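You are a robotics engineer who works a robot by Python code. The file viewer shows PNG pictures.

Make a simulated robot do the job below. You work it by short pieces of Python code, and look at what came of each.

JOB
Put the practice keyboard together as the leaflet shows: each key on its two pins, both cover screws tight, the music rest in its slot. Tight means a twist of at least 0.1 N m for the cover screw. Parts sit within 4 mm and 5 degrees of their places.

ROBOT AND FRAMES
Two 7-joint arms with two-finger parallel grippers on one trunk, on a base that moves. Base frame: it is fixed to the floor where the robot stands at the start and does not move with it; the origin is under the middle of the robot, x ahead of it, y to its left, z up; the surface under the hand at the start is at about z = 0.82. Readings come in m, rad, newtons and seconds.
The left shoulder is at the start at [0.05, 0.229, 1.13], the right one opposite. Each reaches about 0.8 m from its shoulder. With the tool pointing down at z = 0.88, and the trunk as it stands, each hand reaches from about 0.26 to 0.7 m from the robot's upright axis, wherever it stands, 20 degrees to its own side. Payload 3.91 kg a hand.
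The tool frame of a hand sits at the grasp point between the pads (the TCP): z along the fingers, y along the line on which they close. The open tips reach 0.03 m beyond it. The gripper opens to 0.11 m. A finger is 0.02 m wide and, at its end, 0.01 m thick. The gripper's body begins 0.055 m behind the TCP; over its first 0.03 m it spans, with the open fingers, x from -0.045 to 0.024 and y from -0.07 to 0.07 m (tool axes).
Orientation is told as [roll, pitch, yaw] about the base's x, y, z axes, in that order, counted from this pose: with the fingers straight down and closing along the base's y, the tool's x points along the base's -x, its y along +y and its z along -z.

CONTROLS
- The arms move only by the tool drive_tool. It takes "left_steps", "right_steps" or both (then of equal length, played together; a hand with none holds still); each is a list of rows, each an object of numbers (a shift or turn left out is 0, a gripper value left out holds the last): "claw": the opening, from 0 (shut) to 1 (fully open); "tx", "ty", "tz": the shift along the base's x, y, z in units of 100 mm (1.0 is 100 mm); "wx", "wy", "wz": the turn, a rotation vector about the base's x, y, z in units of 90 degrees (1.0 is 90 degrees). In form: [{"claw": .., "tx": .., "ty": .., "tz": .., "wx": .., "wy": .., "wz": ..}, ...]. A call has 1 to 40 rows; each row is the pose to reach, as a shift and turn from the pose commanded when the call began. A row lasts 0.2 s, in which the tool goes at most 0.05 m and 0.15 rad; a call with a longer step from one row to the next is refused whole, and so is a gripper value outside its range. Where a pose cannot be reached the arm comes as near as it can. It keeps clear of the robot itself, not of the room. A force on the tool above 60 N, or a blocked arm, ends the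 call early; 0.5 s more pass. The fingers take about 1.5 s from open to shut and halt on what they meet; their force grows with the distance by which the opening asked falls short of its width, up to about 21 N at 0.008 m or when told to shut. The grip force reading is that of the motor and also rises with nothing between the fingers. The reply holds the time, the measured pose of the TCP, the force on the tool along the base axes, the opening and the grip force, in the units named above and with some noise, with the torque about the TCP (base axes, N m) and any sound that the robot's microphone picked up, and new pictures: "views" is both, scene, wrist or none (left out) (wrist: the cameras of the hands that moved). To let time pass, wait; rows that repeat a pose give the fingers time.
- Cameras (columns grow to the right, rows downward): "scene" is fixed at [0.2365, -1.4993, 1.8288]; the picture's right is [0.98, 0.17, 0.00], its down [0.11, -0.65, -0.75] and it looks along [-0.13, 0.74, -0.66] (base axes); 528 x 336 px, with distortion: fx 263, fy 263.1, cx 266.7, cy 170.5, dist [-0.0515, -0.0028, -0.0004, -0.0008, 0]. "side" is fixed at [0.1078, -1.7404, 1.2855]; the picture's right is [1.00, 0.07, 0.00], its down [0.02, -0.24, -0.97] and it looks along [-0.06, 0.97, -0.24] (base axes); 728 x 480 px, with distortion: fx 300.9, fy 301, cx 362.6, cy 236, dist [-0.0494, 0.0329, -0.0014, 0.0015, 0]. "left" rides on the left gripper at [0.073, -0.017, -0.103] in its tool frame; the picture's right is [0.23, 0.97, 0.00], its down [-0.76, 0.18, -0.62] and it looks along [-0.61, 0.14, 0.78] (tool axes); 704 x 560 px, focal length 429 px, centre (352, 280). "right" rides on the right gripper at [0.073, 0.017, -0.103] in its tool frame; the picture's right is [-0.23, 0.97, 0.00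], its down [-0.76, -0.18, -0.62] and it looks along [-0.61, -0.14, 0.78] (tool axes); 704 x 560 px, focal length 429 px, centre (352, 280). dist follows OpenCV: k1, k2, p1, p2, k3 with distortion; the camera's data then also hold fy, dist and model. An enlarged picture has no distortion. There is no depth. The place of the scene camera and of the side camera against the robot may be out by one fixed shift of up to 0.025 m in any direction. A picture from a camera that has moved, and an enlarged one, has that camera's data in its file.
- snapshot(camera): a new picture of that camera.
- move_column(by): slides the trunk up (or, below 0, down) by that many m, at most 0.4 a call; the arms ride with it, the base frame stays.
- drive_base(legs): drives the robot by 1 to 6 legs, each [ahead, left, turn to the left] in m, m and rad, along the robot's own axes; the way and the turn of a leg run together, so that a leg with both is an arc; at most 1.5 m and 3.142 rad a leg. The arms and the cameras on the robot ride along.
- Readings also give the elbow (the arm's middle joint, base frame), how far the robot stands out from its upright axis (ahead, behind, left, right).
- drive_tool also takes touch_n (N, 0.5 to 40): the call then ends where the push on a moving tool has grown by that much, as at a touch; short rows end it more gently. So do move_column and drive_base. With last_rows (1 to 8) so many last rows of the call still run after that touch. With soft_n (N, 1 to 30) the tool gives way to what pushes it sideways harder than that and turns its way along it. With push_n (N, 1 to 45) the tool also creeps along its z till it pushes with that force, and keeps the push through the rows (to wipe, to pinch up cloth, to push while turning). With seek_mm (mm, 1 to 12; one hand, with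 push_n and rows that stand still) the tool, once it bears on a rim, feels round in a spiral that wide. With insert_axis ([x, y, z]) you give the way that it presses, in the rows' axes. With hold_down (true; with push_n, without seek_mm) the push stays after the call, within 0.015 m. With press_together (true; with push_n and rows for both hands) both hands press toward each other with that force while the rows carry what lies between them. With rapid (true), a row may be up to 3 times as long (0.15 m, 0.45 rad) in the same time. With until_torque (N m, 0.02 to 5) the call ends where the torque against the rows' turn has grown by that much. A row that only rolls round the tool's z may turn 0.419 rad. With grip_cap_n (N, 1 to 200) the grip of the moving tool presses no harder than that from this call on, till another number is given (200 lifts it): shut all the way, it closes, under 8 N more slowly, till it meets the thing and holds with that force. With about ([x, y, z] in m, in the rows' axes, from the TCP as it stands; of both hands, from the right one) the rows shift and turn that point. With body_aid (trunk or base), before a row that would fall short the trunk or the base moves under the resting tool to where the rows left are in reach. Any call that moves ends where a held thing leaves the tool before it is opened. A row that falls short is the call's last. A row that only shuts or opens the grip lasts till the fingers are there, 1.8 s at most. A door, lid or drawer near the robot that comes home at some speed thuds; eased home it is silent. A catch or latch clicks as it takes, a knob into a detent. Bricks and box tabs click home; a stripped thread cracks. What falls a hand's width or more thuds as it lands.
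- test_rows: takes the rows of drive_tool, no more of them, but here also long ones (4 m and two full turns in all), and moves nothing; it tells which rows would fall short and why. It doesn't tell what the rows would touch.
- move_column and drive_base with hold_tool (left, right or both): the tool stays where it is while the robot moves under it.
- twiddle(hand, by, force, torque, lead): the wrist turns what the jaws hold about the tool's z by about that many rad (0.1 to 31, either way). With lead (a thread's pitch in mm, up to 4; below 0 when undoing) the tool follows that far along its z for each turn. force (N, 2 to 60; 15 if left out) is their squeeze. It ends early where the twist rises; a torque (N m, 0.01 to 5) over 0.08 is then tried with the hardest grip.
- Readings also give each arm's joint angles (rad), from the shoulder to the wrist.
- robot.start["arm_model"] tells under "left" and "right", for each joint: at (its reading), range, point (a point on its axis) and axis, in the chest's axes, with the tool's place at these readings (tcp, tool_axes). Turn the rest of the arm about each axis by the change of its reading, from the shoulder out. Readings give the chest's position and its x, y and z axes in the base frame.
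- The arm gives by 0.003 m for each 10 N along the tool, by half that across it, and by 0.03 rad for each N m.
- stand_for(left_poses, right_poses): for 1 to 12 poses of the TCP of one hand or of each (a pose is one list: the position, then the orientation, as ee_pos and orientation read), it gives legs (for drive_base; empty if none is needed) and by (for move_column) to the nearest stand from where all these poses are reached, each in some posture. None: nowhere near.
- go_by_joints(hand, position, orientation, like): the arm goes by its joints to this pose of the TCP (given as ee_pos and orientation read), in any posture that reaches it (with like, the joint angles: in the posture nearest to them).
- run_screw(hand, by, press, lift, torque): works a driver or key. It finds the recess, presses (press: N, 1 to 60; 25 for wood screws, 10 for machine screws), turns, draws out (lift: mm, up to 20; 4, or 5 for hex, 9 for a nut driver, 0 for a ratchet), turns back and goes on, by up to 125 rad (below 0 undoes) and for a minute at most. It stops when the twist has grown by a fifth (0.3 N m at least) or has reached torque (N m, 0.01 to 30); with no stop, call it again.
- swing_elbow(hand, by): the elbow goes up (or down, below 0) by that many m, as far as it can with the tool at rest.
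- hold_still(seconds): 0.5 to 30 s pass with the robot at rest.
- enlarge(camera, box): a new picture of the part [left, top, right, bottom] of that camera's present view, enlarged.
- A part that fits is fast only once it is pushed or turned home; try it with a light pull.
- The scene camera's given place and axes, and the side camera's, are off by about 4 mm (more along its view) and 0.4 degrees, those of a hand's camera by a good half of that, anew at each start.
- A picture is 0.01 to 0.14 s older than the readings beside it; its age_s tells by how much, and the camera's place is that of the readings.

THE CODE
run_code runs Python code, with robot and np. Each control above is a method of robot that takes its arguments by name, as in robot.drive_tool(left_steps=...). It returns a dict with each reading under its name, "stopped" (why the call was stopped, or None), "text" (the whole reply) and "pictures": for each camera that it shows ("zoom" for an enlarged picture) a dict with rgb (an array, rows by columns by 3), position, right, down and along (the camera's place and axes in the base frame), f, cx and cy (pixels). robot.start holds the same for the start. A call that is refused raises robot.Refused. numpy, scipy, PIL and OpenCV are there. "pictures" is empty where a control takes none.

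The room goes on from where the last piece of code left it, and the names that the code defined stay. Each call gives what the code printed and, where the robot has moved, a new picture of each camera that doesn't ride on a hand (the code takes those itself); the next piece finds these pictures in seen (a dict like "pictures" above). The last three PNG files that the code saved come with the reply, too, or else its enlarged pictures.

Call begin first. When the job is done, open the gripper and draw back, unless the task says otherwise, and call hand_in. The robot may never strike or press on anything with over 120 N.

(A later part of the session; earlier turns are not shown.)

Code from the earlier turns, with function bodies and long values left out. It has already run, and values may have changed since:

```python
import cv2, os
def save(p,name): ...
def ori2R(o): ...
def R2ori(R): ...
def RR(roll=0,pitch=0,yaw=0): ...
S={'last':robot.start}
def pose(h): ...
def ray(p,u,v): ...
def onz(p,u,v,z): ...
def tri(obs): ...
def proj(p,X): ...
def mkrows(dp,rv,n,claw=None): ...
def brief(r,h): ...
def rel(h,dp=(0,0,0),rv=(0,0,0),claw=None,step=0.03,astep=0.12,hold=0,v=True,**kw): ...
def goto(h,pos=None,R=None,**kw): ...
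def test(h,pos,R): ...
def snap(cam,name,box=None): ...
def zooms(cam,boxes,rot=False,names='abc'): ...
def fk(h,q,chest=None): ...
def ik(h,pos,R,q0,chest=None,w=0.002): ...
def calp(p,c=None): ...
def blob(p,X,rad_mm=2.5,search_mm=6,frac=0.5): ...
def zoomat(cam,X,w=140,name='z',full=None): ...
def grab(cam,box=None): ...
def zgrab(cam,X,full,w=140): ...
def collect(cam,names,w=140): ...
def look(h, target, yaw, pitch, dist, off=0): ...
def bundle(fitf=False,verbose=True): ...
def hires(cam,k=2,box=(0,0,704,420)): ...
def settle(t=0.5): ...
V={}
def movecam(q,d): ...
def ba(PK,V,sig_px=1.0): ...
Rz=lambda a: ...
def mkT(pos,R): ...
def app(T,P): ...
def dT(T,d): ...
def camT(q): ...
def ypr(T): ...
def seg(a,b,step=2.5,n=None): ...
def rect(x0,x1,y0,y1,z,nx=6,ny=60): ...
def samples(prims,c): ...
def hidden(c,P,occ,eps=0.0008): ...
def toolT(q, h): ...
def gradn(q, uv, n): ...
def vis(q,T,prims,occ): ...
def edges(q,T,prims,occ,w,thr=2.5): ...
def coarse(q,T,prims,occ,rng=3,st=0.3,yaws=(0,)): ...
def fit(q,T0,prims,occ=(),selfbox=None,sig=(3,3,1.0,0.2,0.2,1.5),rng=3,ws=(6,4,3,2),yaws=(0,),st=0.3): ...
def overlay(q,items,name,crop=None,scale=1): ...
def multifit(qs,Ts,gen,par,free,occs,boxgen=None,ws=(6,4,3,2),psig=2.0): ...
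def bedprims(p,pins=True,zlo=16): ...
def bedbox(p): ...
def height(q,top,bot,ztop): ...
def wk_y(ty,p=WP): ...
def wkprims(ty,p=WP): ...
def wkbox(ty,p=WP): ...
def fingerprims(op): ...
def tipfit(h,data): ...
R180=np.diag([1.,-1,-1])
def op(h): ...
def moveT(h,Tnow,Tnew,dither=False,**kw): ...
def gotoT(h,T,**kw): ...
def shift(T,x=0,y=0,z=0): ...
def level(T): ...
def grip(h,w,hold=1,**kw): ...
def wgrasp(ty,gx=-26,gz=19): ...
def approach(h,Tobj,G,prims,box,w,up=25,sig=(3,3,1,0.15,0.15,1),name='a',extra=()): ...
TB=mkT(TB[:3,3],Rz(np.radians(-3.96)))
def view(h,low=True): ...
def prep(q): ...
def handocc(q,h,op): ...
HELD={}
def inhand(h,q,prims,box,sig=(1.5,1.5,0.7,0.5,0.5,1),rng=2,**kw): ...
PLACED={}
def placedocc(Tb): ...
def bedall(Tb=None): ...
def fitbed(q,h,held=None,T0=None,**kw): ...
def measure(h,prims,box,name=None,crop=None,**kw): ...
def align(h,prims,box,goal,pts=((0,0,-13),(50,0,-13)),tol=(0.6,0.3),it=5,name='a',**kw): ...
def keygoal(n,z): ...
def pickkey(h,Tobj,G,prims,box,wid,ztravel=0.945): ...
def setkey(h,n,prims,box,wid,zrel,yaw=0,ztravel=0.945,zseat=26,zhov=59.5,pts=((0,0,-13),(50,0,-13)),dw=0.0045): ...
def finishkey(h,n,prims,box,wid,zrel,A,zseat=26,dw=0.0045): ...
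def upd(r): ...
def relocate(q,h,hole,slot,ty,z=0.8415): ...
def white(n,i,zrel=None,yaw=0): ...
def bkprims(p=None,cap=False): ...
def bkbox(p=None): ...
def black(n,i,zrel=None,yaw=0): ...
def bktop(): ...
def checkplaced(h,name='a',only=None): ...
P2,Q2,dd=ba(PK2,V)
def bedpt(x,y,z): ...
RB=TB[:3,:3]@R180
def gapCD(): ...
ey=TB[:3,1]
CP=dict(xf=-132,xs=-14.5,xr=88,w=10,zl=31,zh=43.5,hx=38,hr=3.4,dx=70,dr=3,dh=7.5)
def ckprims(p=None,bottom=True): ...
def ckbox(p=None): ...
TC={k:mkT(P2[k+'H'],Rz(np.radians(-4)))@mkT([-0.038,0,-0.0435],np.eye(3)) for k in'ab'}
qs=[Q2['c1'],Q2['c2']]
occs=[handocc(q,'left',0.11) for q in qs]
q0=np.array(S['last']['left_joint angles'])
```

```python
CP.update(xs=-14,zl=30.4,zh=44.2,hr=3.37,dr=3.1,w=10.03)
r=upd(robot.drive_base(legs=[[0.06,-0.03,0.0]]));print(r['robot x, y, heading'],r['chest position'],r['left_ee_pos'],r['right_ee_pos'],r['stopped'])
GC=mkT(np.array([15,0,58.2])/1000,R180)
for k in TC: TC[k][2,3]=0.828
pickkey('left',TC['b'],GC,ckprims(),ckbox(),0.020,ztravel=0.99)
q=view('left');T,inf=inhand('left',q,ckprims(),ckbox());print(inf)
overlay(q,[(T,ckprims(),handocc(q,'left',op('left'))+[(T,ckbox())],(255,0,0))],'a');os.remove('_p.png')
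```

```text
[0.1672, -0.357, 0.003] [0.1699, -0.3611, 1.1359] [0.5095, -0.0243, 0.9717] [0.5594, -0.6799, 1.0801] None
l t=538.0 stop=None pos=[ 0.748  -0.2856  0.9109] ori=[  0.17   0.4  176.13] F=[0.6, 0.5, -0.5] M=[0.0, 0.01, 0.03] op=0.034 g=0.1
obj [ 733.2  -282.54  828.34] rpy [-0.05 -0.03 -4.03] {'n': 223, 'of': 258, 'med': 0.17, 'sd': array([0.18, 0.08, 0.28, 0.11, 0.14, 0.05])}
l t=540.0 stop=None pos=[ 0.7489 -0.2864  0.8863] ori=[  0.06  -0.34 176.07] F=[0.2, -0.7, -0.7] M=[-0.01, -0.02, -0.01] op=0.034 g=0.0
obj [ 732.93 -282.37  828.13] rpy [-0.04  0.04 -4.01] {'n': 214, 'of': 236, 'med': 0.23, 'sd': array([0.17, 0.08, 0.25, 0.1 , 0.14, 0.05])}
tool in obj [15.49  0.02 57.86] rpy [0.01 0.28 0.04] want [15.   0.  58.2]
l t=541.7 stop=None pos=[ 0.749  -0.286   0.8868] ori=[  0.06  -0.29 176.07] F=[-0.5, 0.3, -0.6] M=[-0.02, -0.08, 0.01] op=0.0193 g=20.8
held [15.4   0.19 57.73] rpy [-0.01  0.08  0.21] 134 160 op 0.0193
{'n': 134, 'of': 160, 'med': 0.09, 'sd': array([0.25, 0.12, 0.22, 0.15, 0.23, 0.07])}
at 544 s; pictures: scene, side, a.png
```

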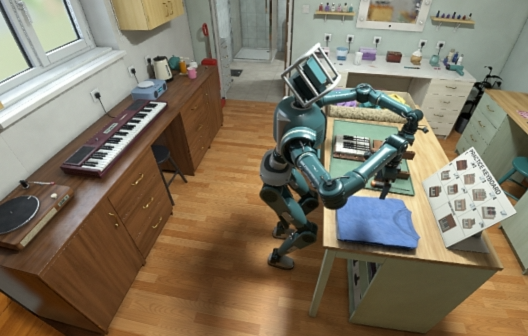

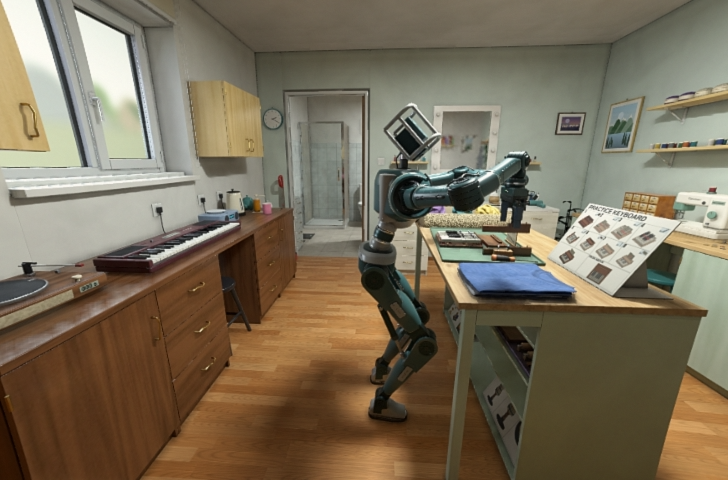

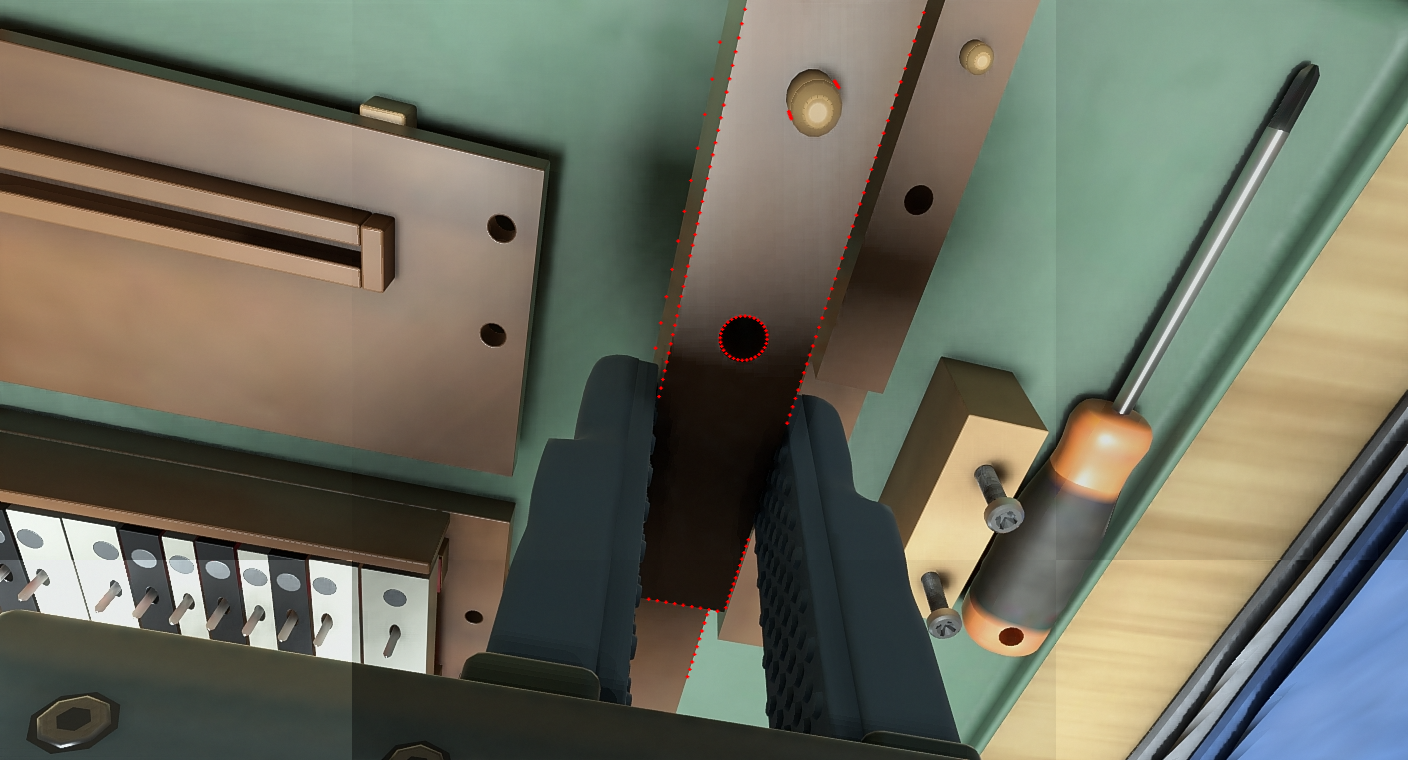

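```python
def ckgoal(s,z): return mkT(np.array([0,s*105,z])/1000,np.eye(3))
CPTS=((-92,0,0),(3,0,0))
Tg=TB@ckgoal(1,33)@np.linalg.inv(HELD['left'])
goto('left',[0.62,-0.25,0.99],v=False);goto('left',[Tg[0,3],Tg[1,3]+0.002,0.99],Tg[:3,:3],v=False)
goto('left',Tg[:3,3]+[0,0.002,0],hold=2,step=0.012);settle()
A,E=align('left',ckprims(),ckbox(),shift(ckgoal(1,32),y=0.3),pts=CPTS,tol=(0.5,0.5))
```

```text
l t=549.4 stop=None pos=[ 0.5714 -0.0059  0.9315] ori=[  0.    -0.17 176.07] F=[-0.4, -0.3, -1.3] M=[0.02, -0.04, 0.0] op=0.0193 g=21.2
0 err [[-0.58, 2.58, 0.07], [-0.58, 2.28, 0.01]] rot [ 0.05  0.03 -0.18] fit 150 160 189 209 sd [0.14 0.21 0.23] bed [ 547.4 -111.3  842.5]
1 err [[0.08, 0.41, -0.28], [0.08, 0.13, -0.08]] rot [ 0.1  -0.12 -0.17] fit 143 160 197 217 sd [0.12 0.12 0.18] bed [ 547.8 -110.4  842.4]
at 551 s; pictures: scene, side, a.png
```

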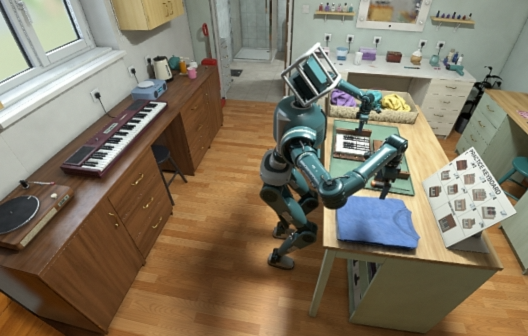

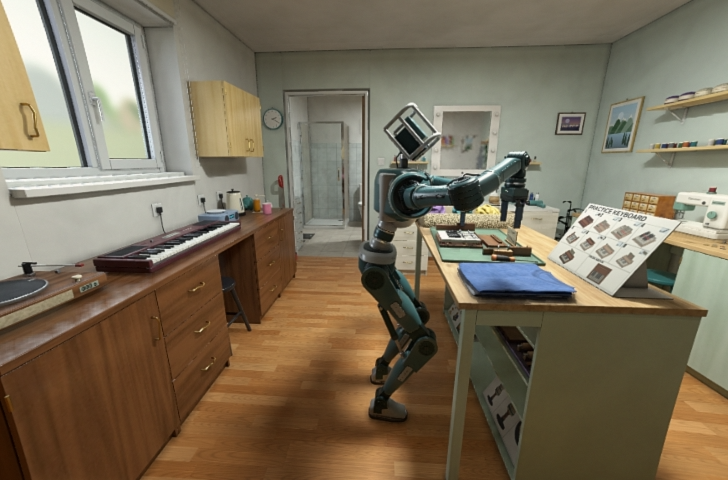

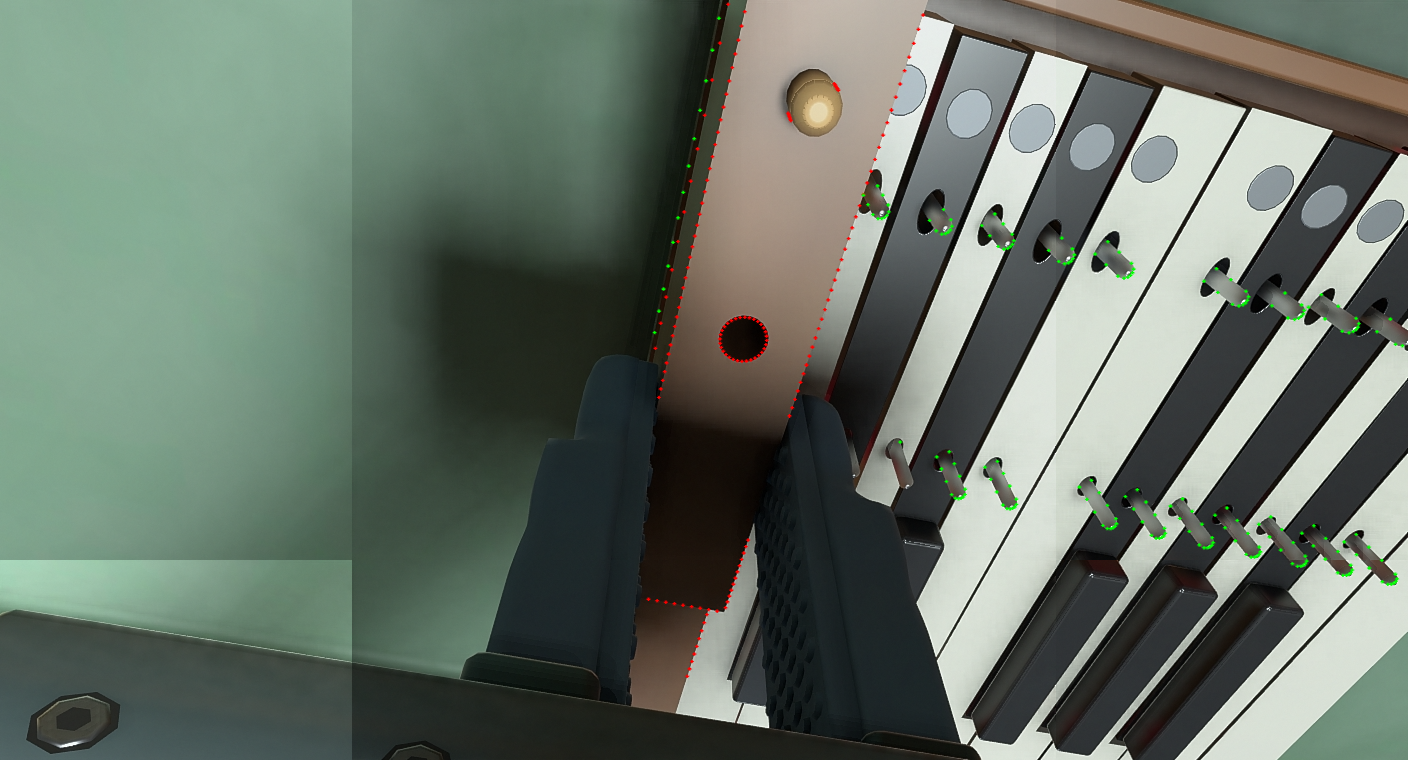

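```python
r=rel('left',(0,0,0.012-A[2,3]),step=0.0015,touch_n=3,hold=2);settle()
assert r['stopped'] is None
A,E=align('left',ckprims(),ckbox(),ckgoal(1,12),pts=CPTS,tol=(0.45,0.45),it=5)
r=rel('left',(0,0,-0.001-A[2,3]),step=0.0006,touch_n=4,hold=2);settle();print(S['last']['left_mean force'],S['last']['left_moment'])
q,Tk,Tb,i1,i2=measure('left',ckprims(),ckbox(),'a');print(ypr(np.linalg.inv(Tb@ckgoal(1,0))@Tk),ypr(Tb))
```

```text
l t=554.9 stop=None pos=[ 0.5724 -0.0084  0.914 ] ori=[  0.    -0.23 176.07] F=[-0.6, -0.7, -0.7] M=[0.0, 0.01, 0.01] op=0.0193 g=21.0
0 err [[0.2, 1.06, -0.28], [0.2, 0.83, -0.23]] rot [ 0.36 -0.04 -0.14] fit 142 159 150 181 sd [0.15 0.23 0.23] bed [ 548.8 -110.7  843.2]
1 err [[-0.28, -0.69, 0.24], [-0.28, -0.45, 0.17]] rot [0.14 0.04 0.14] fit 142 160 167 195 sd [0.12 0.12 0.16] bed [ 548.7 -111.4  842.5]
2 err [[-0.05, -0.56, 0.57], [-0.05, -0.24, 0.55]] rot [0.11 0.01 0.19] fit 143 160 173 195 sd [0.12 0.12 0.16] bed [ 548.7 -111.4  842.6]
3 err [[0.16, 0.45, 0.17], [0.16, -0.05, 0.25]] rot [ 0.11 -0.05 -0.3 ] fit 142 160 168 197 sd [0.12 0.11 0.16] bed [ 548.7 -110.8  843.8]
4 err [[0.33, 0.48, -0.09], [0.32, -0.03, -0.03]] rot [ 0.11 -0.03 -0.31] fit 143 160 165 196 sd [0.12 0.11 0.18] bed [ 548.7 -110.8  843.8]
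5 err [[-0.35, -0.46, -0.64], [-0.35, -0.17, -0.45]] rot [ 0.09 -0.12  0.17] fit 148 160 149 173 sd [0.13 0.12 0.17] bed [ 547.8 -110.7  842. ]
l t=567.2 stop=None pos=[ 0.5732 -0.0089  0.9016] ori=[  0.    -0.23 176.59] F=[-0.5, 0.2, 3.1] M=[0.0, 0.11, 0.04] op=0.0193 g=21.2
[0.26, 0.38, 2.49] [-0.03, 0.04, -0.03]
[0.18 0.17 0.51] rpy [ 0.28 -0.07  0.2 ] [ 549.1  -111.07  842.4 ] rpy [-0.06  0.05 -3.99]
at 568 s; pictures: scene, side, a.png
```

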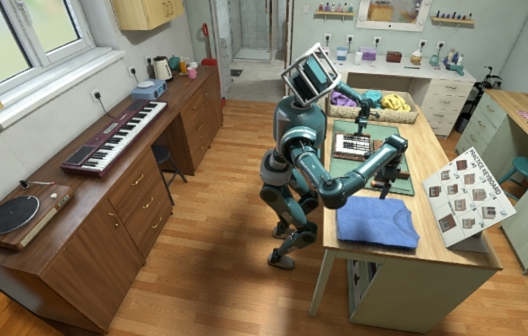

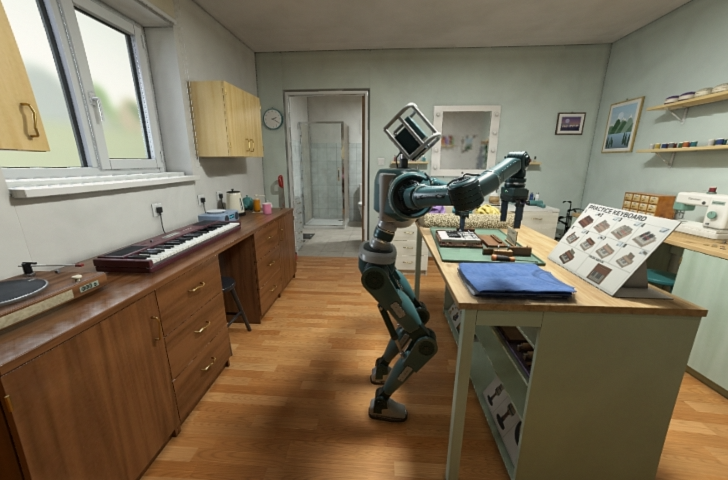

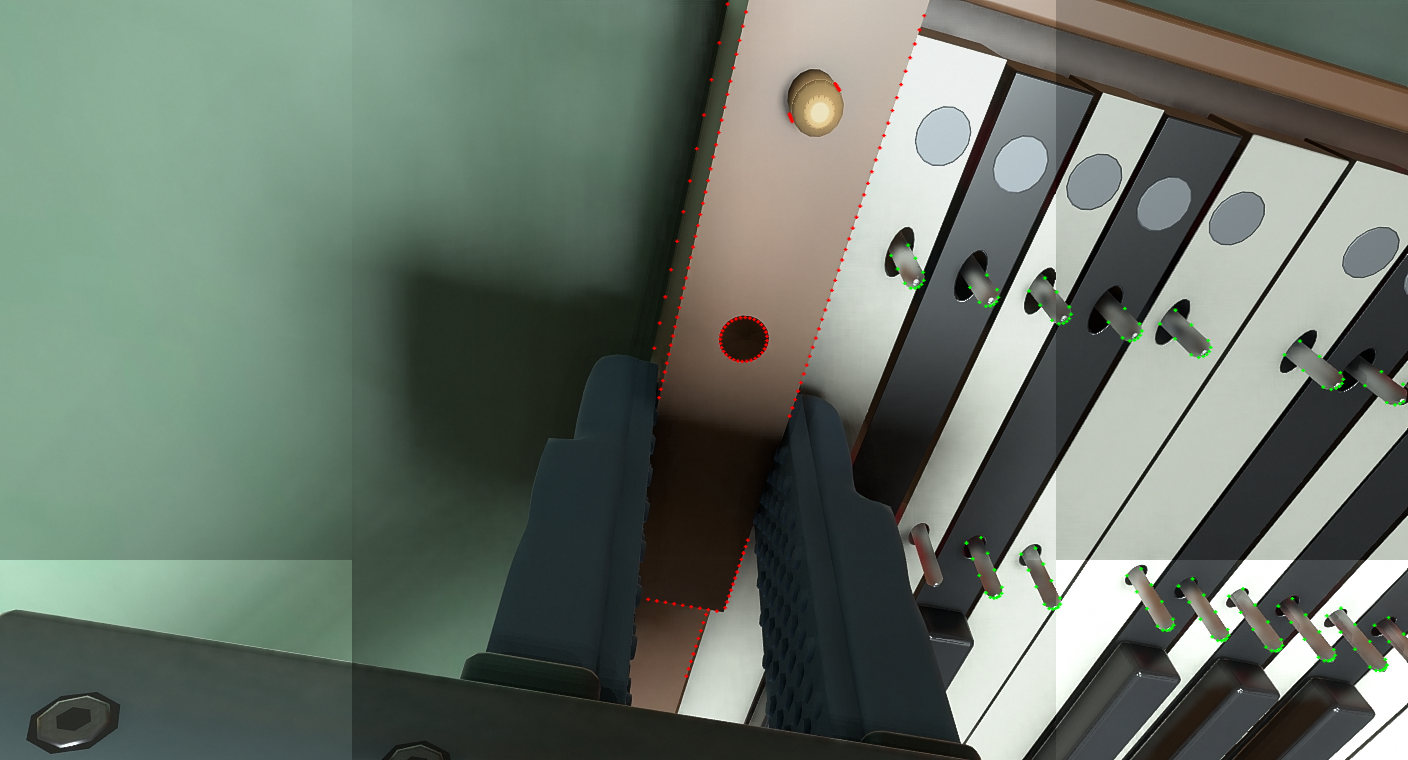

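```python
r=rel('left',(0,0,-0.003),step=0.0005,touch_n=12,hold=3);settle();print(S['last']['left_mean force'])
q,Tk,Tb,i1,i2=measure('left',ckprims(),ckbox());print(ypr(np.linalg.inv(Tb@ckgoal(1,0))@Tk),ypr(Tb))
rel('left',(0,0,0.0035),step=0.001,hold=2)
grip('left',0.025,hold=3);rel('left',(0,0,0.02),step=0.005,v=False);rel('left',(0,0,0.04),hold=2,claw=0.034/0.11,v=False);settle()
PLACED['ckL']=dict(T=ckgoal(1,0),box=ckbox(),prims=ckprims())
checkplaced('left','a')
pickkey('left',TC['a'],GC,ckprims(),ckbox(),0.020,ztravel=0.99);os.remove('_p.png')
```

```text
l t=569.7 stop=None pos=[ 0.5731 -0.0089  0.9016] ori=[  0.06   0.   176.53] F=[-0.9, 1.3, 9.8] M=[0.0, 0.11, -0.04] op=0.0193 g=21.3
[-0.77, 1.77, 9.21]
[0.22 0.17 0.52] rpy [ 0.29 -0.09  0.2 ] [ 549.04 -111.09  842.35] rpy [-0.06  0.06 -3.99]
l t=571.5 stop=None pos=[ 0.5731 -0.0089  0.9016] ori=[  0.06   0.   176.53] F=[0.1, 0.9, 3.0] M=[0.0, -0.04, -0.02] op=0.0193 g=21.0
l t=572.7 stop=None pos=[ 0.5726 -0.0079  0.9005] ori=[  0.06   0.   176.53] F=[-0.4, 0.3, -0.2] M=[-0.03, 0.02, 0.01] op=0.0255 g=0.2
bed [ 548.29 -110.01  843.32] rpy [ 0.12 -0.01 -3.98] 267 302
ckL [ 0. -0.  0.] rpy [0. 0. 0.] 215 293
l t=580.3 stop=None pos=[ 0.7456 -0.3341  0.9105] ori=[ -0.4    0.57 175.73] F=[-0.5, -0.4, -0.3] M=[0.02, -0.01, 0.05] op=0.0346 g=0.0
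obj [ 730.58 -330.99  828.04] rpy [-0.05 -0.   -4.04] {'n': 239, 'of': 257, 'med': 0.16, 'sd': array([0.18, 0.08, 0.26, 0.11, 0.14, 0.05])}
l t=582.3 stop=None pos=[ 0.7457 -0.3334  0.8864] ori=[  0.23   0.29 176.13] F=[-0.5, 0.8, -1.3] M=[-0.01, -0.01, 0.01] op=0.0346 g=0.0
obj [ 729.93 -330.3   828.25] rpy [-0.02  0.   -4.01] {'n': 211, 'of': 234, 'med': 0.16, 'sd': array([0.16, 0.07, 0.18, 0.1 , 0.13, 0.05])}
tool in obj [14.92 -0.56 57.29] rpy [-0.25 -0.16  0.18] want [15.   0.  58.2]
l t=584.0 stop=None pos=[ 0.7461 -0.3331  0.8869] ori=[  0.34  -0.23 176.24] F=[1.1, 1.1, 0.4] M=[0.09, 0.02, -0.03] op=0.0194 g=21.1
held [15.07  0.19 57.38] rpy [-0.02  0.03  0.45] 136 162 op 0.0194
at 587 s; pictures: scene, side, a.png
```

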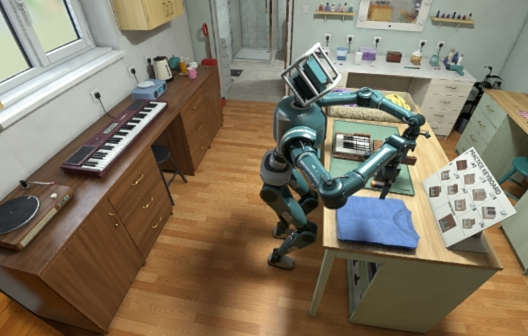

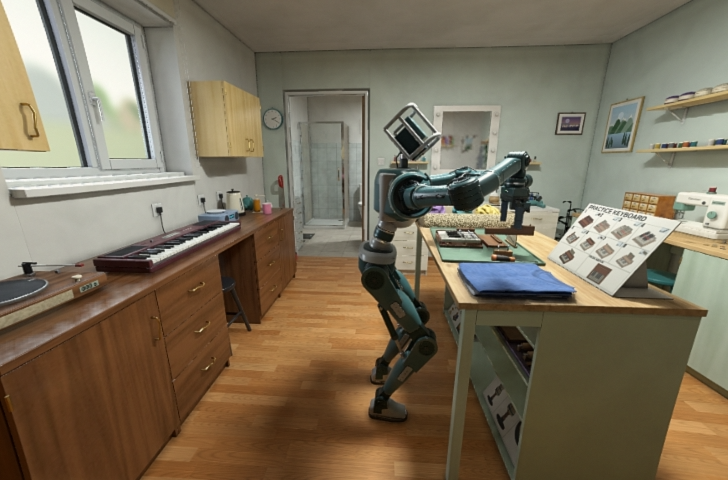

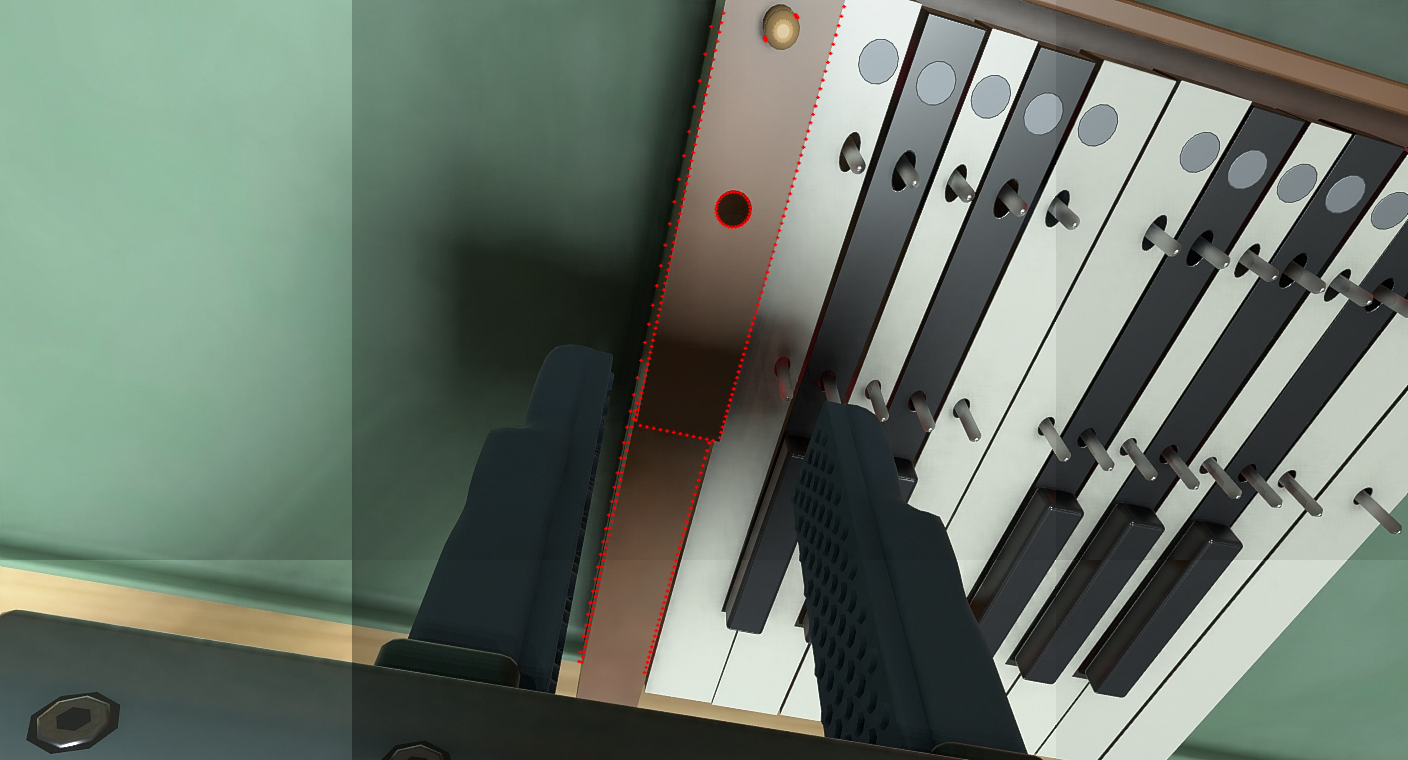

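```python
import scipy.optimize as _so
def least_squares(f,x0,**kw):
    x0=np.array(x0,float);x0[np.abs(x0)<1e-9]=0
    return _so.least_squares(f,x0,**kw)
Tg=TB@ckgoal(-1,33)@np.linalg.inv(HELD['left'])
goto('left',[0.62,-0.30,0.99],v=False);goto('left',[Tg[0,3],Tg[1,3]-0.003,0.99],Tg[:3,:3],v=False)
goto('left',Tg[:3,3]+[0,-0.003,0],hold=2,step=0.012);settle()
A,E=align('left',ckprims(),ckbox(),shift(ckgoal(-1,32),y=-0.3),pts=CPTS,tol=(0.5,0.5))
assert np.abs(E[:,:2]).max()<0.7
r=rel('left',(0,0,0.012-A[2,3]),step=0.0015,touch_n=3,hold=2);settle()
assert r['stopped'] is None
A,E=align('left',ckprims(),ckbox(),ckgoal(-1,12),pts=CPTS,tol=(0.5,0.55),it=5)
r=rel('left',(0,0,-0.001-A[2,3]),step=0.0006,touch_n=4,hold=2);settle();print(S['last']['left_mean force'],S['last']['left_moment'])
q,Tk,Tb,i1,i2=measure('left',ckprims(),ckbox(),'a');print(ypr(np.linalg.inv(Tb@ckgoal(-1,0))@Tk),ypr(Tb))
```

```text
l t=590.7 stop=None pos=[ 0.5589 -0.2201  0.9325] ori=[  0.06  -0.11 176.18] F=[-0.4, -0.8, -0.6] M=[0.0, -0.04, -0.01] op=0.0194 g=20.8
0 err [[0.82, -0.92, 1.18], [0.82, -1.3, 0.8]] rot [ 0.03  0.23 -0.23] fit 128 161 156 166 sd [0.15 0.15 0.21] bed [ 548.6 -110.   842.8]
1 err [[-0.02, -0.57, 0.23], [-0.02, -0.14, 0.04]] rot [0.05 0.11 0.26] fit 134 162 152 164 sd [0.15 0.15 0.22] bed [ 549.  -110.5  842.8]
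2 err [[0.14, -0.51, -0.01], [0.14, -0.09, -0.23]] rot [0.04 0.13 0.26] fit 131 161 150 164 sd [0.15 0.15 0.23] bed [ 549.  -110.5  842.8]
3 err [[-0.68, 0.12, -0.1], [-0.68, -0.28, -0.2]] rot [-0.1   0.06 -0.24] fit 131 162 137 145 sd [0.16 0.15 0.23] bed [ 549.3 -111.1  841.8]
4 err [[0.33, 0.29, -0.18], [0.33, -0.12, -0.21]] rot [-0.04  0.01 -0.25] fit 133 161 151 160 sd [0.15 0.15 0.22] bed [ 549.3 -110.4  842.2]
l t=600.2 stop=None pos=[ 0.558  -0.2186  0.9112] ori=[  0.    -0.11 176.18] F=[-0.5, 0.0, -1.2] M=[-0.01, -0.01, -0.04] op=0.0194 g=21.0
0 err [[-0.25, -0.02, 0.31], [-0.25, -0.42, 0.2]] rot [ 0.06  0.07 -0.24] fit 122 161 136 154 sd [0.14 0.14 0.2 ] bed [ 549.8 -111.   842.7]
   >> stopped in row 25 (left hand): the force on the tool changed by as much as was asked; the commanded pose now lies on the row's line, as far along as the tool got
l t=606.2 stop=stopped in row 25 (left hand): the force on the tool changed by as much as was asked; the commanded pose now lies on the row's line, as far along as the tool got pos=[ 0.5579 -0.2184  0.9012] ori=[  0.    -0.23 176.18] F=[0.4, -0.6, 0.1] M=[-0.02, 0.04, -0.02] op=0.0194 g=21.1
[0.15, 0.59, 0.14] [-0.02, -0.03, -0.01]
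[ 0.25 -0.16  1.1 ] rpy [-0.02 -0.09 -0.24] [ 549.87 -110.39  843.99] rpy [-0.07 -0.03 -4.05]
at 607 s; pictures: scene, side, a.png
```

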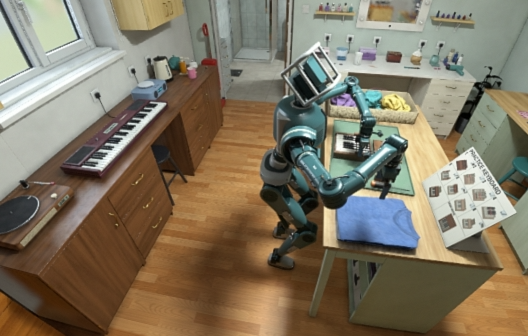

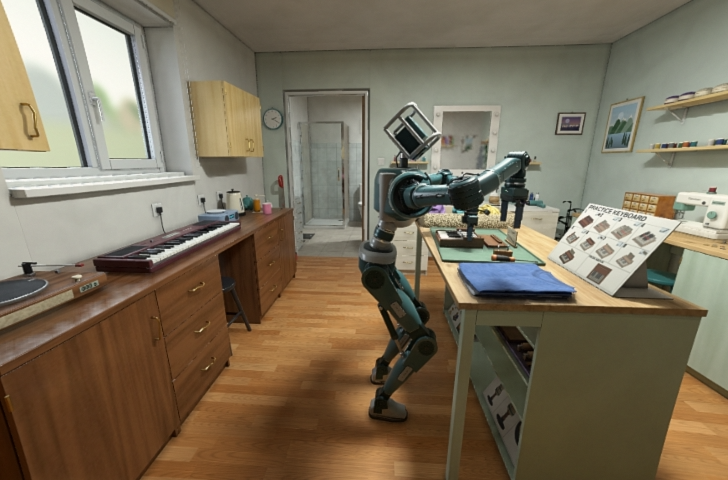

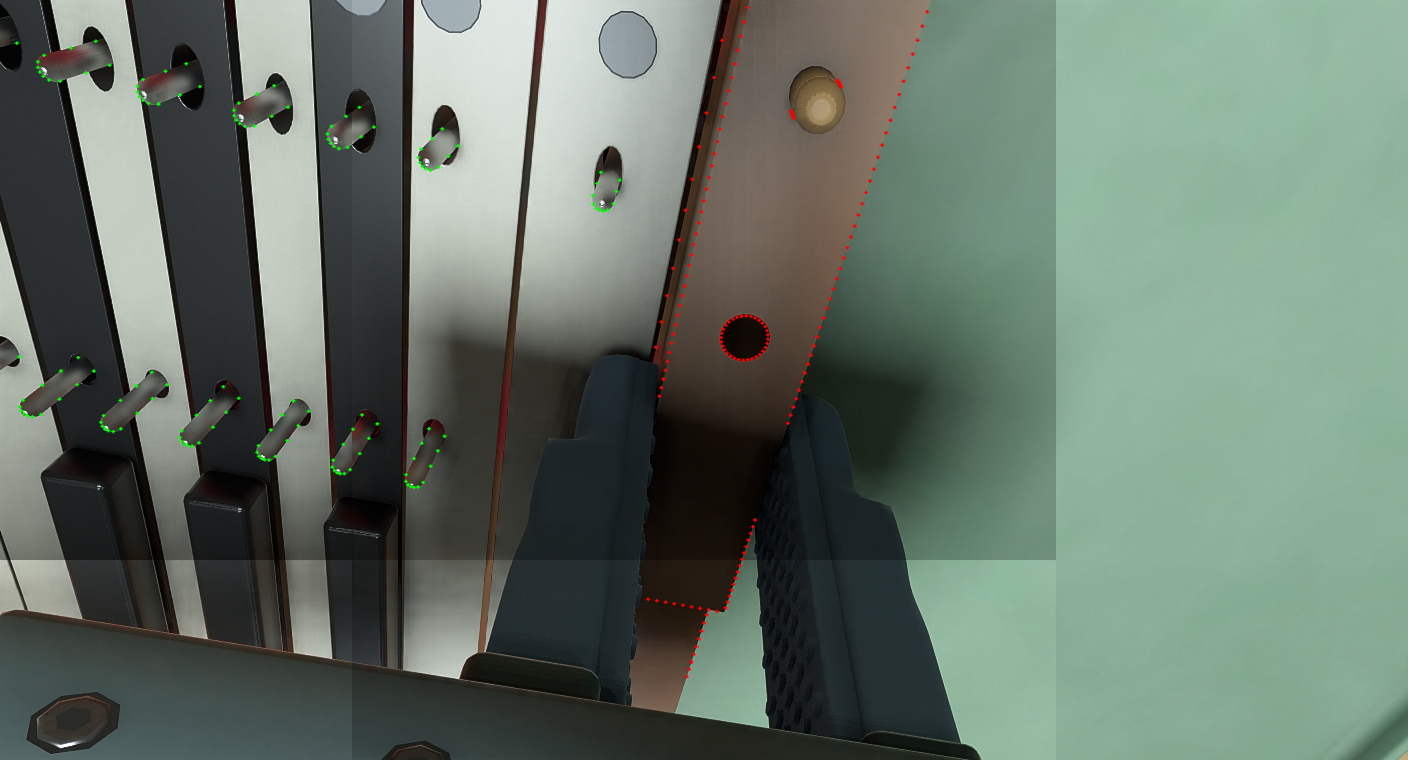

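```python
r=rel('left',(0,0,-0.004),step=0.0005,touch_n=14,hold=3);settle();print(S['last']['left_mean force'])
q,Tk,Tb,i1,i2=measure('left',ckprims(),ckbox());print(ypr(np.linalg.inv(Tb@ckgoal(-1,0))@Tk),ypr(Tb))
rel('left',(0,0,0.003),step=0.001,hold=2)
grip('left',0.025,hold=3);rel('left',(0,0,0.02),step=0.005,v=False);rel('left',(0,0,0.04),hold=2,claw=0.034/0.11,v=False);settle()
PLACED['ckR']=dict(T=ckgoal(-1,0),box=ckbox(),prims=ckprims())
checkplaced('left','a')
goto('left',[0.60,-0.18,1.02],claw=1.0,v=False)
for nm,(tg,yaw,pitch,dist) in dict(v1=([0.73,-0.12,0.85],168,-5,0.28),v2=([0.74,-0.12,0.86],-12,-20,0.30)).items():
    P,R=look('left',tg,yaw,pitch,dist)
    if nm=='v2': goto('left',[0.68,-0.12,1.03],RR(0,0,80),v=False)
    t=test('left',P,R);print(P,t[:250]);assert t.startswith('every')
    goto('left',P,R,hold=2);settle()
    V[nm]=view('left'); save(V[nm],nm+'.png')
```

```text
l t=609.1 stop=None pos=[ 0.5579 -0.2184  0.9012] ori=[  0.    -0.11 176.18] F=[-1.2, 2.3, 9.0] M=[0.07, 0.1, 0.01] op=0.0194 g=21.0
[-1.03, 1.86, 9.41]
[ 0.33 -0.15  1.07] rpy [-0.02 -0.1  -0.25] [ 549.83 -110.37  844.01] rpy [-0.07 -0.03 -4.05]
l t=610.7 stop=None pos=[ 0.5579 -0.2184  0.9012] ori=[  0.    -0.11 176.18] F=[0.5, -0.6, 2.2] M=[0.0, 0.03, 0.02] op=0.0194 g=20.8
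l t=611.9 stop=None pos=[ 0.5588 -0.2181  0.9006] ori=[  0.    -0.11 176.18] F=[0.2, 0.5, 0.3] M=[0.01, 0.01, 0.02] op=0.0253 g=0.2
bed [ 549.55 -110.2   842.02] rpy [-0.01 -0.   -4.07] 156 165
ckR [ 0.35 -0.06  0.93] rpy [ 0.13 -0.11 -0.18] 250 276
[ 0.7735 -0.123   1.0033] every row is in reach
l t=617.5 stop=None pos=[ 0.7734 -0.1244  1.0011] ori=[ -0.23  -5.21 167.88] F=[0.2, -0.3, 0.3] M=[0.03, 0.02, -0.01] op=0.1097 g=0.1
[ 0.6459 -0.1079  1.0118] every row is in reach
l t=624.4 stop=None pos=[ 0.6463 -0.1068  1.0112] ori=[  0.29 -20.   -11.8 ] F=[0.1, 0.7, 0.4] M=[-0.03, -0.02, 0.03] op=0.1097 g=0.1
at 625 s; pictures: scene, side, a.png, v1.png, v2.png
```

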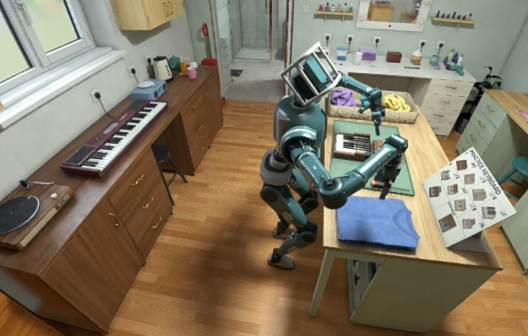

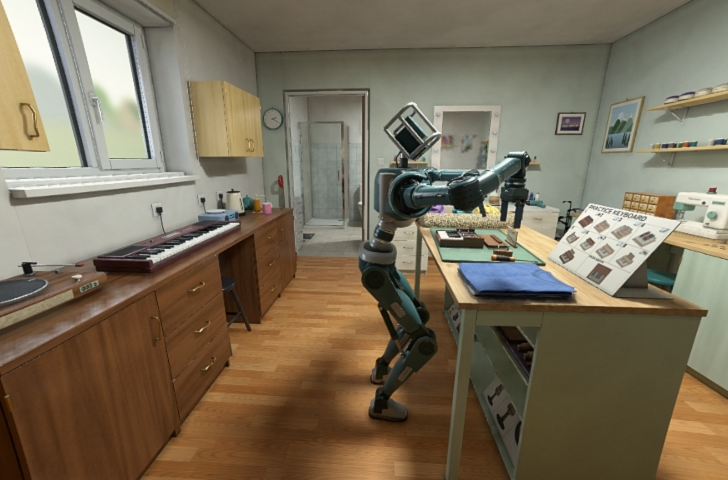

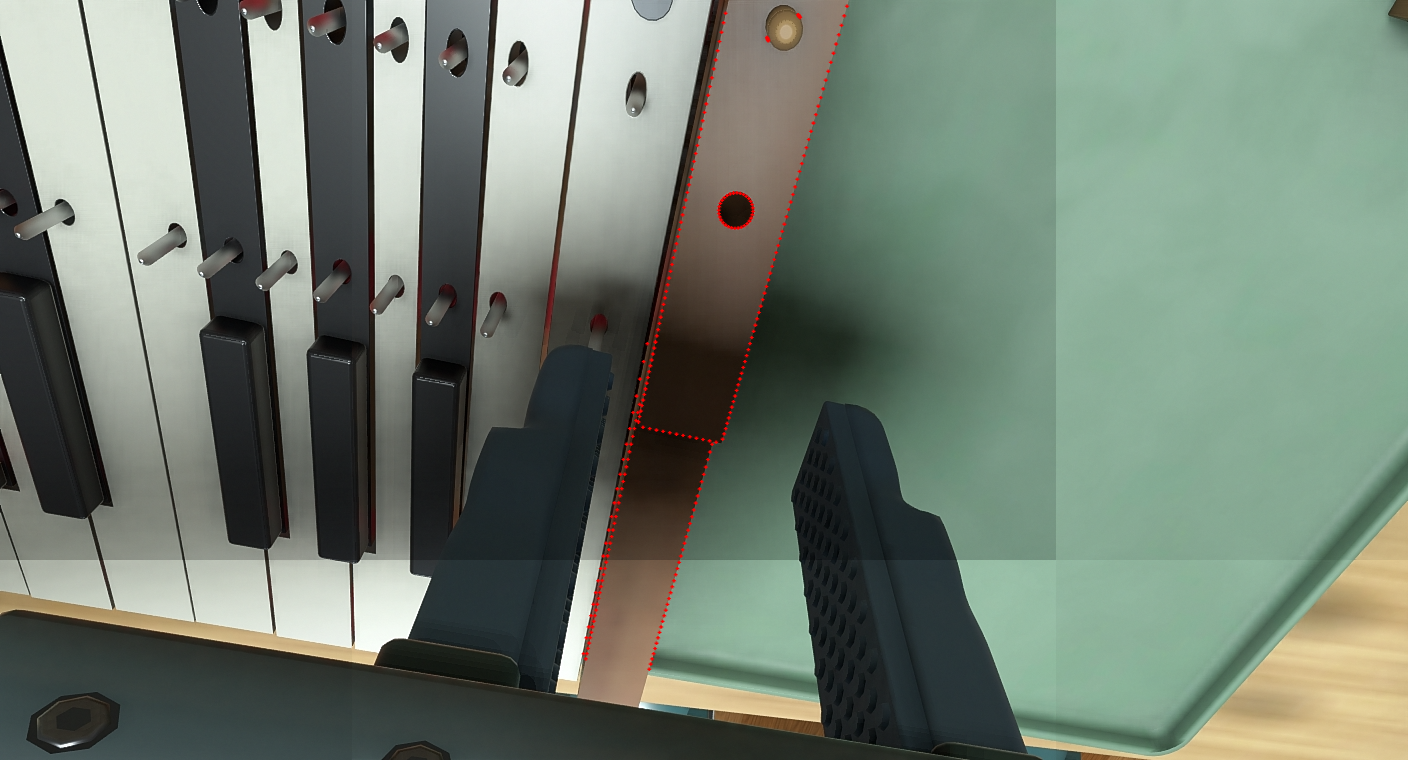

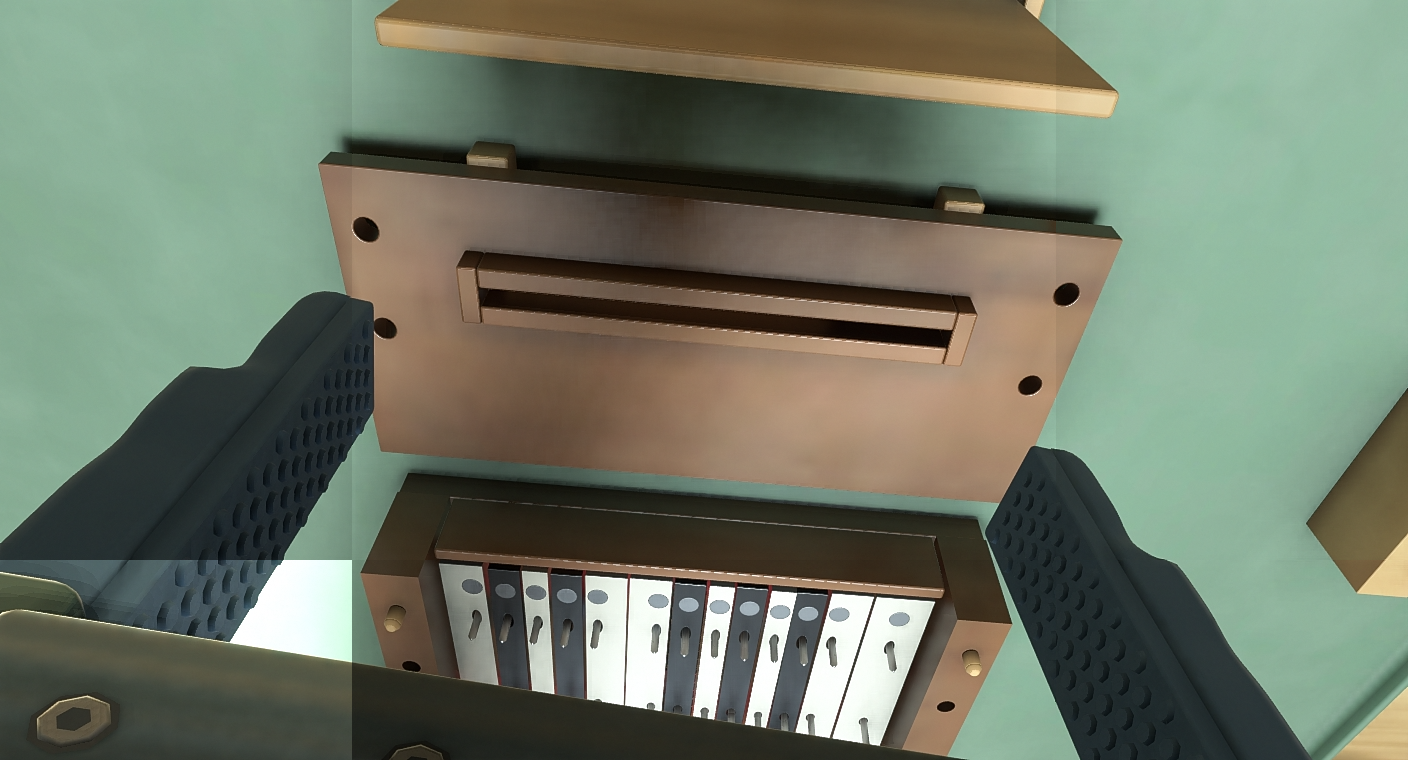

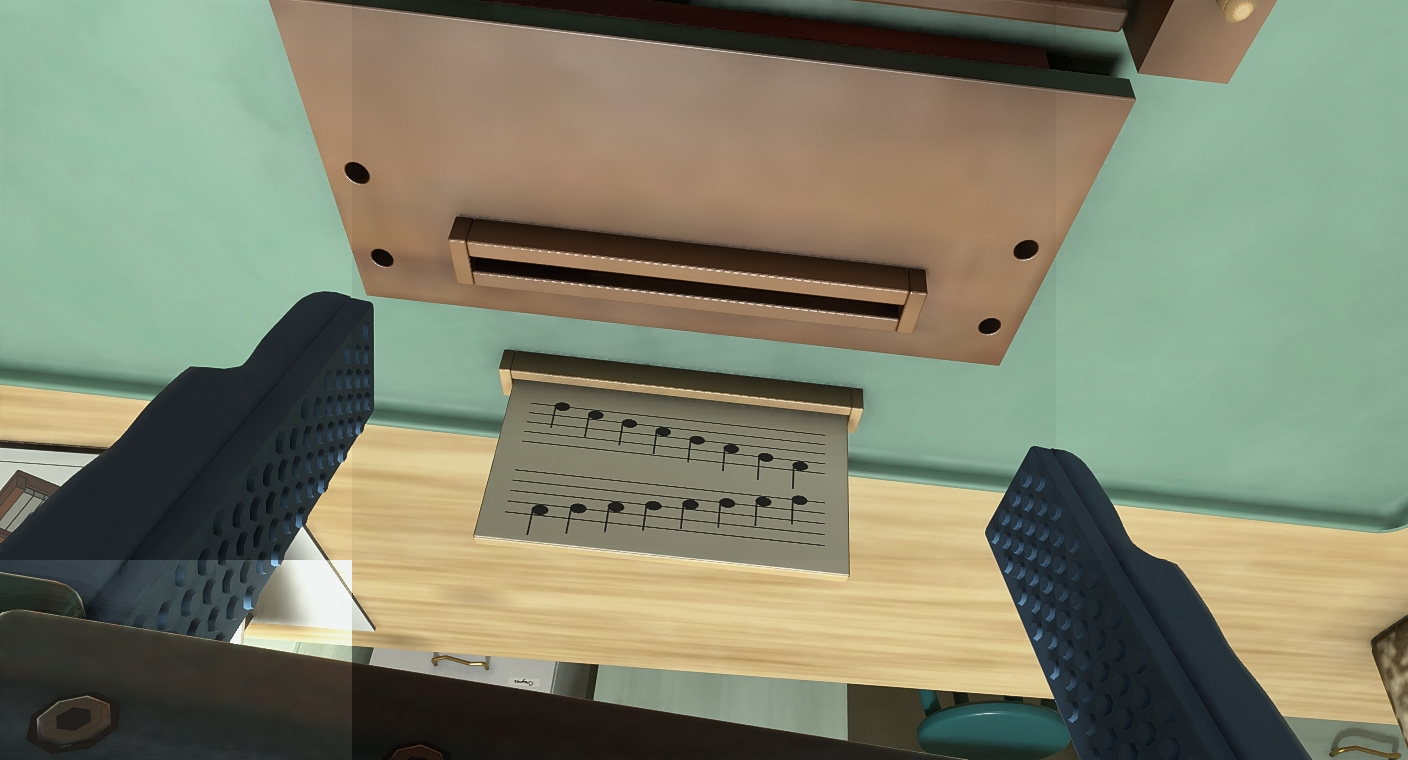

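```python
VP=dict(xf=-12,xr=88,W=115,t=8,h1=38,h2=70,hy=105,r1=3.5,r2=3.5,f0=49.5,f1=66.5,fy=76,fh=12,s0=55,s1=61,sy=70.5)
def cvprims(p=None,slot=False):
    p=p or VP;W=p['W'];pr=rect(p['xf'],p['xr'],-W,W,0,40,90)
    pr+=[('ell',(p['h1'],s*p['hy'],0),p['r1'],p['r1'],20) for s in(1,-1)]+[('ell',(p['h2'],s*p['hy'],0),p['r2'],p['r2'],20) for s in(1,-1)]
    pr+=rect(p['f0'],p['f1'],-p['fy'],p['fy'],p['fh'],8,50)
    pr+=rect(p['s0'],p['s1'],-p['sy'],p['sy'],p['fh'],4,50)
    return pr
def cvbox(p=None):
    p=p or VP;return [((p['xf'],-p['W'],-p['t']),(p['xr'],p['W'],0)),((p['f0'],-p['fy'],0),(p['f1'],p['fy'],p['fh']))]
qa,qb=V['v1'],V['v2']
for n,a,b in [('h2L',(366,229),(989,326)),('h2R',(1066,294),(382,258)),('h1R',(1030,385),(357,173)),('frame FL',(463,321),(927,292)),('frame FR',(961,364),(449,238)),('slot rear L',(480,289),(897,318)),('rest top L',(378,45),(849,573)),('rest top R',(1110,116),(474,536))]:
    print(n,tri([(qa,*a),(qb,*b)]))
c=(tri([(qa,366,229),(qb,989,326)])[0]+tri([(qa,1066,294),(qb,382,258)])[0])/2
TV=mkT(c,Rz(np.radians(-4)))@mkT([-0.07,0,0],np.eye(3))
qs=[qa,qb,Q2['c2']];occs=[handocc(q,'left',0.11) for q in qs];Ts=[]
for q,oc in zip(qs,occs):
    T,inf=fit(q,TV,cvprims(),oc,cvbox(),sig=(3,3,1.5,0.15,0.15,1));Ts.append(T);print(ypr(T),inf)
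VP2,Ts=multifit(qs,Ts,cvprims,VP,['xf','xr','W','h1','r1','r2','f0','f1','fy','fh','s0','s1','sy'],occs,cvbox,ws=(6,4,2))
overlay(qs[0],[(Ts[0],cvprims(VP2),[(Ts[0],cvbox(VP2))],(255,0,0))],'a',crop=(300,130,750,480),scale=2.5)
print([ypr(T) for T in Ts])
```

```text
h2L (array([ 0.7501, -0.0178,  0.8486]), [0.00030391551802551157, 0.00030391551802549775])
h2R (array([ 0.7352, -0.2286,  0.849 ]), [0.00024020993064245323, 0.00024020993064241498])
h1R (array([ 0.7031, -0.2263,  0.8491]), [0.00027135551404294296, 0.0002713555140429771])
frame FL (array([ 0.7271, -0.0453,  0.8601]), [0.00039466465227597664, 0.00039466465227593354])
frame FR (array([ 0.7166, -0.1984,  0.86  ]), [0.00033894643421174947, 0.00033894643421175863])
slot rear L (array([ 0.738 , -0.0526,  0.8608]), [0.0005248295966207027, 0.0005248295966206988])
rest top L (array([ 0.8134, -0.0577,  0.9148]), [0.0006585005369919843, 0.0006585005369919749])
rest top R (array([ 0.804 , -0.1978,  0.9152]), [0.00029553734888161616, 0.00029553734888159545])
[ 673.54 -118.43  850.81] rpy [-0.06 -0.07 -4.03] {'n': 507, 'of': 525, 'med': 0.35, 'sd': array([0.12, 0.1 , 0.18, 0.12, 0.09, 0.08])}
[ 672.05 -118.49  849.49] rpy [ 0.09  0.1  -3.87] {'n': 533, 'of': 554, 'med': 0.24, 'sd': array([0.11, 0.16, 0.17, 0.11, 0.08, 0.08])}
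[ 674.62 -119.01  848.35] rpy [ 0.18 -0.11 -3.97] {'n': 472, 'of': 483, 'med': 0.39, 'sd': array([0.13, 0.14, 0.39, 0.12, 0.13, 0.06])}
{'xf': (-11.87, 0.13), 'xr': (87.86, 0.12), 'W': (115.01, 0.1), 'h1': (37.97, 0.15), 'r1': (3.64, 0.08), 'r2': (3.61, 0.08), 'f0': (49.34, 0.12), 'f1': (66.56, 0.13), 'fy': (76.0, 0.14), 'fh': (11.66, 0.09), 's0': (54.93, 0.13), 's1': (61.05, 0.12), 'sy': (70.75, 0.16)} med 0.15149606346416572
['[ 673.58 -118.35  851.  ] rpy [-0.08 -0.11 -4.02]', '[ 671.94 -118.54  849.67] rpy [ 0.15  0.02 -3.82]', '[ 674.5  -119.08  848.78] rpy [ 0.22 -0.17 -3.98]']
at 625 s; pictures: a.png
```

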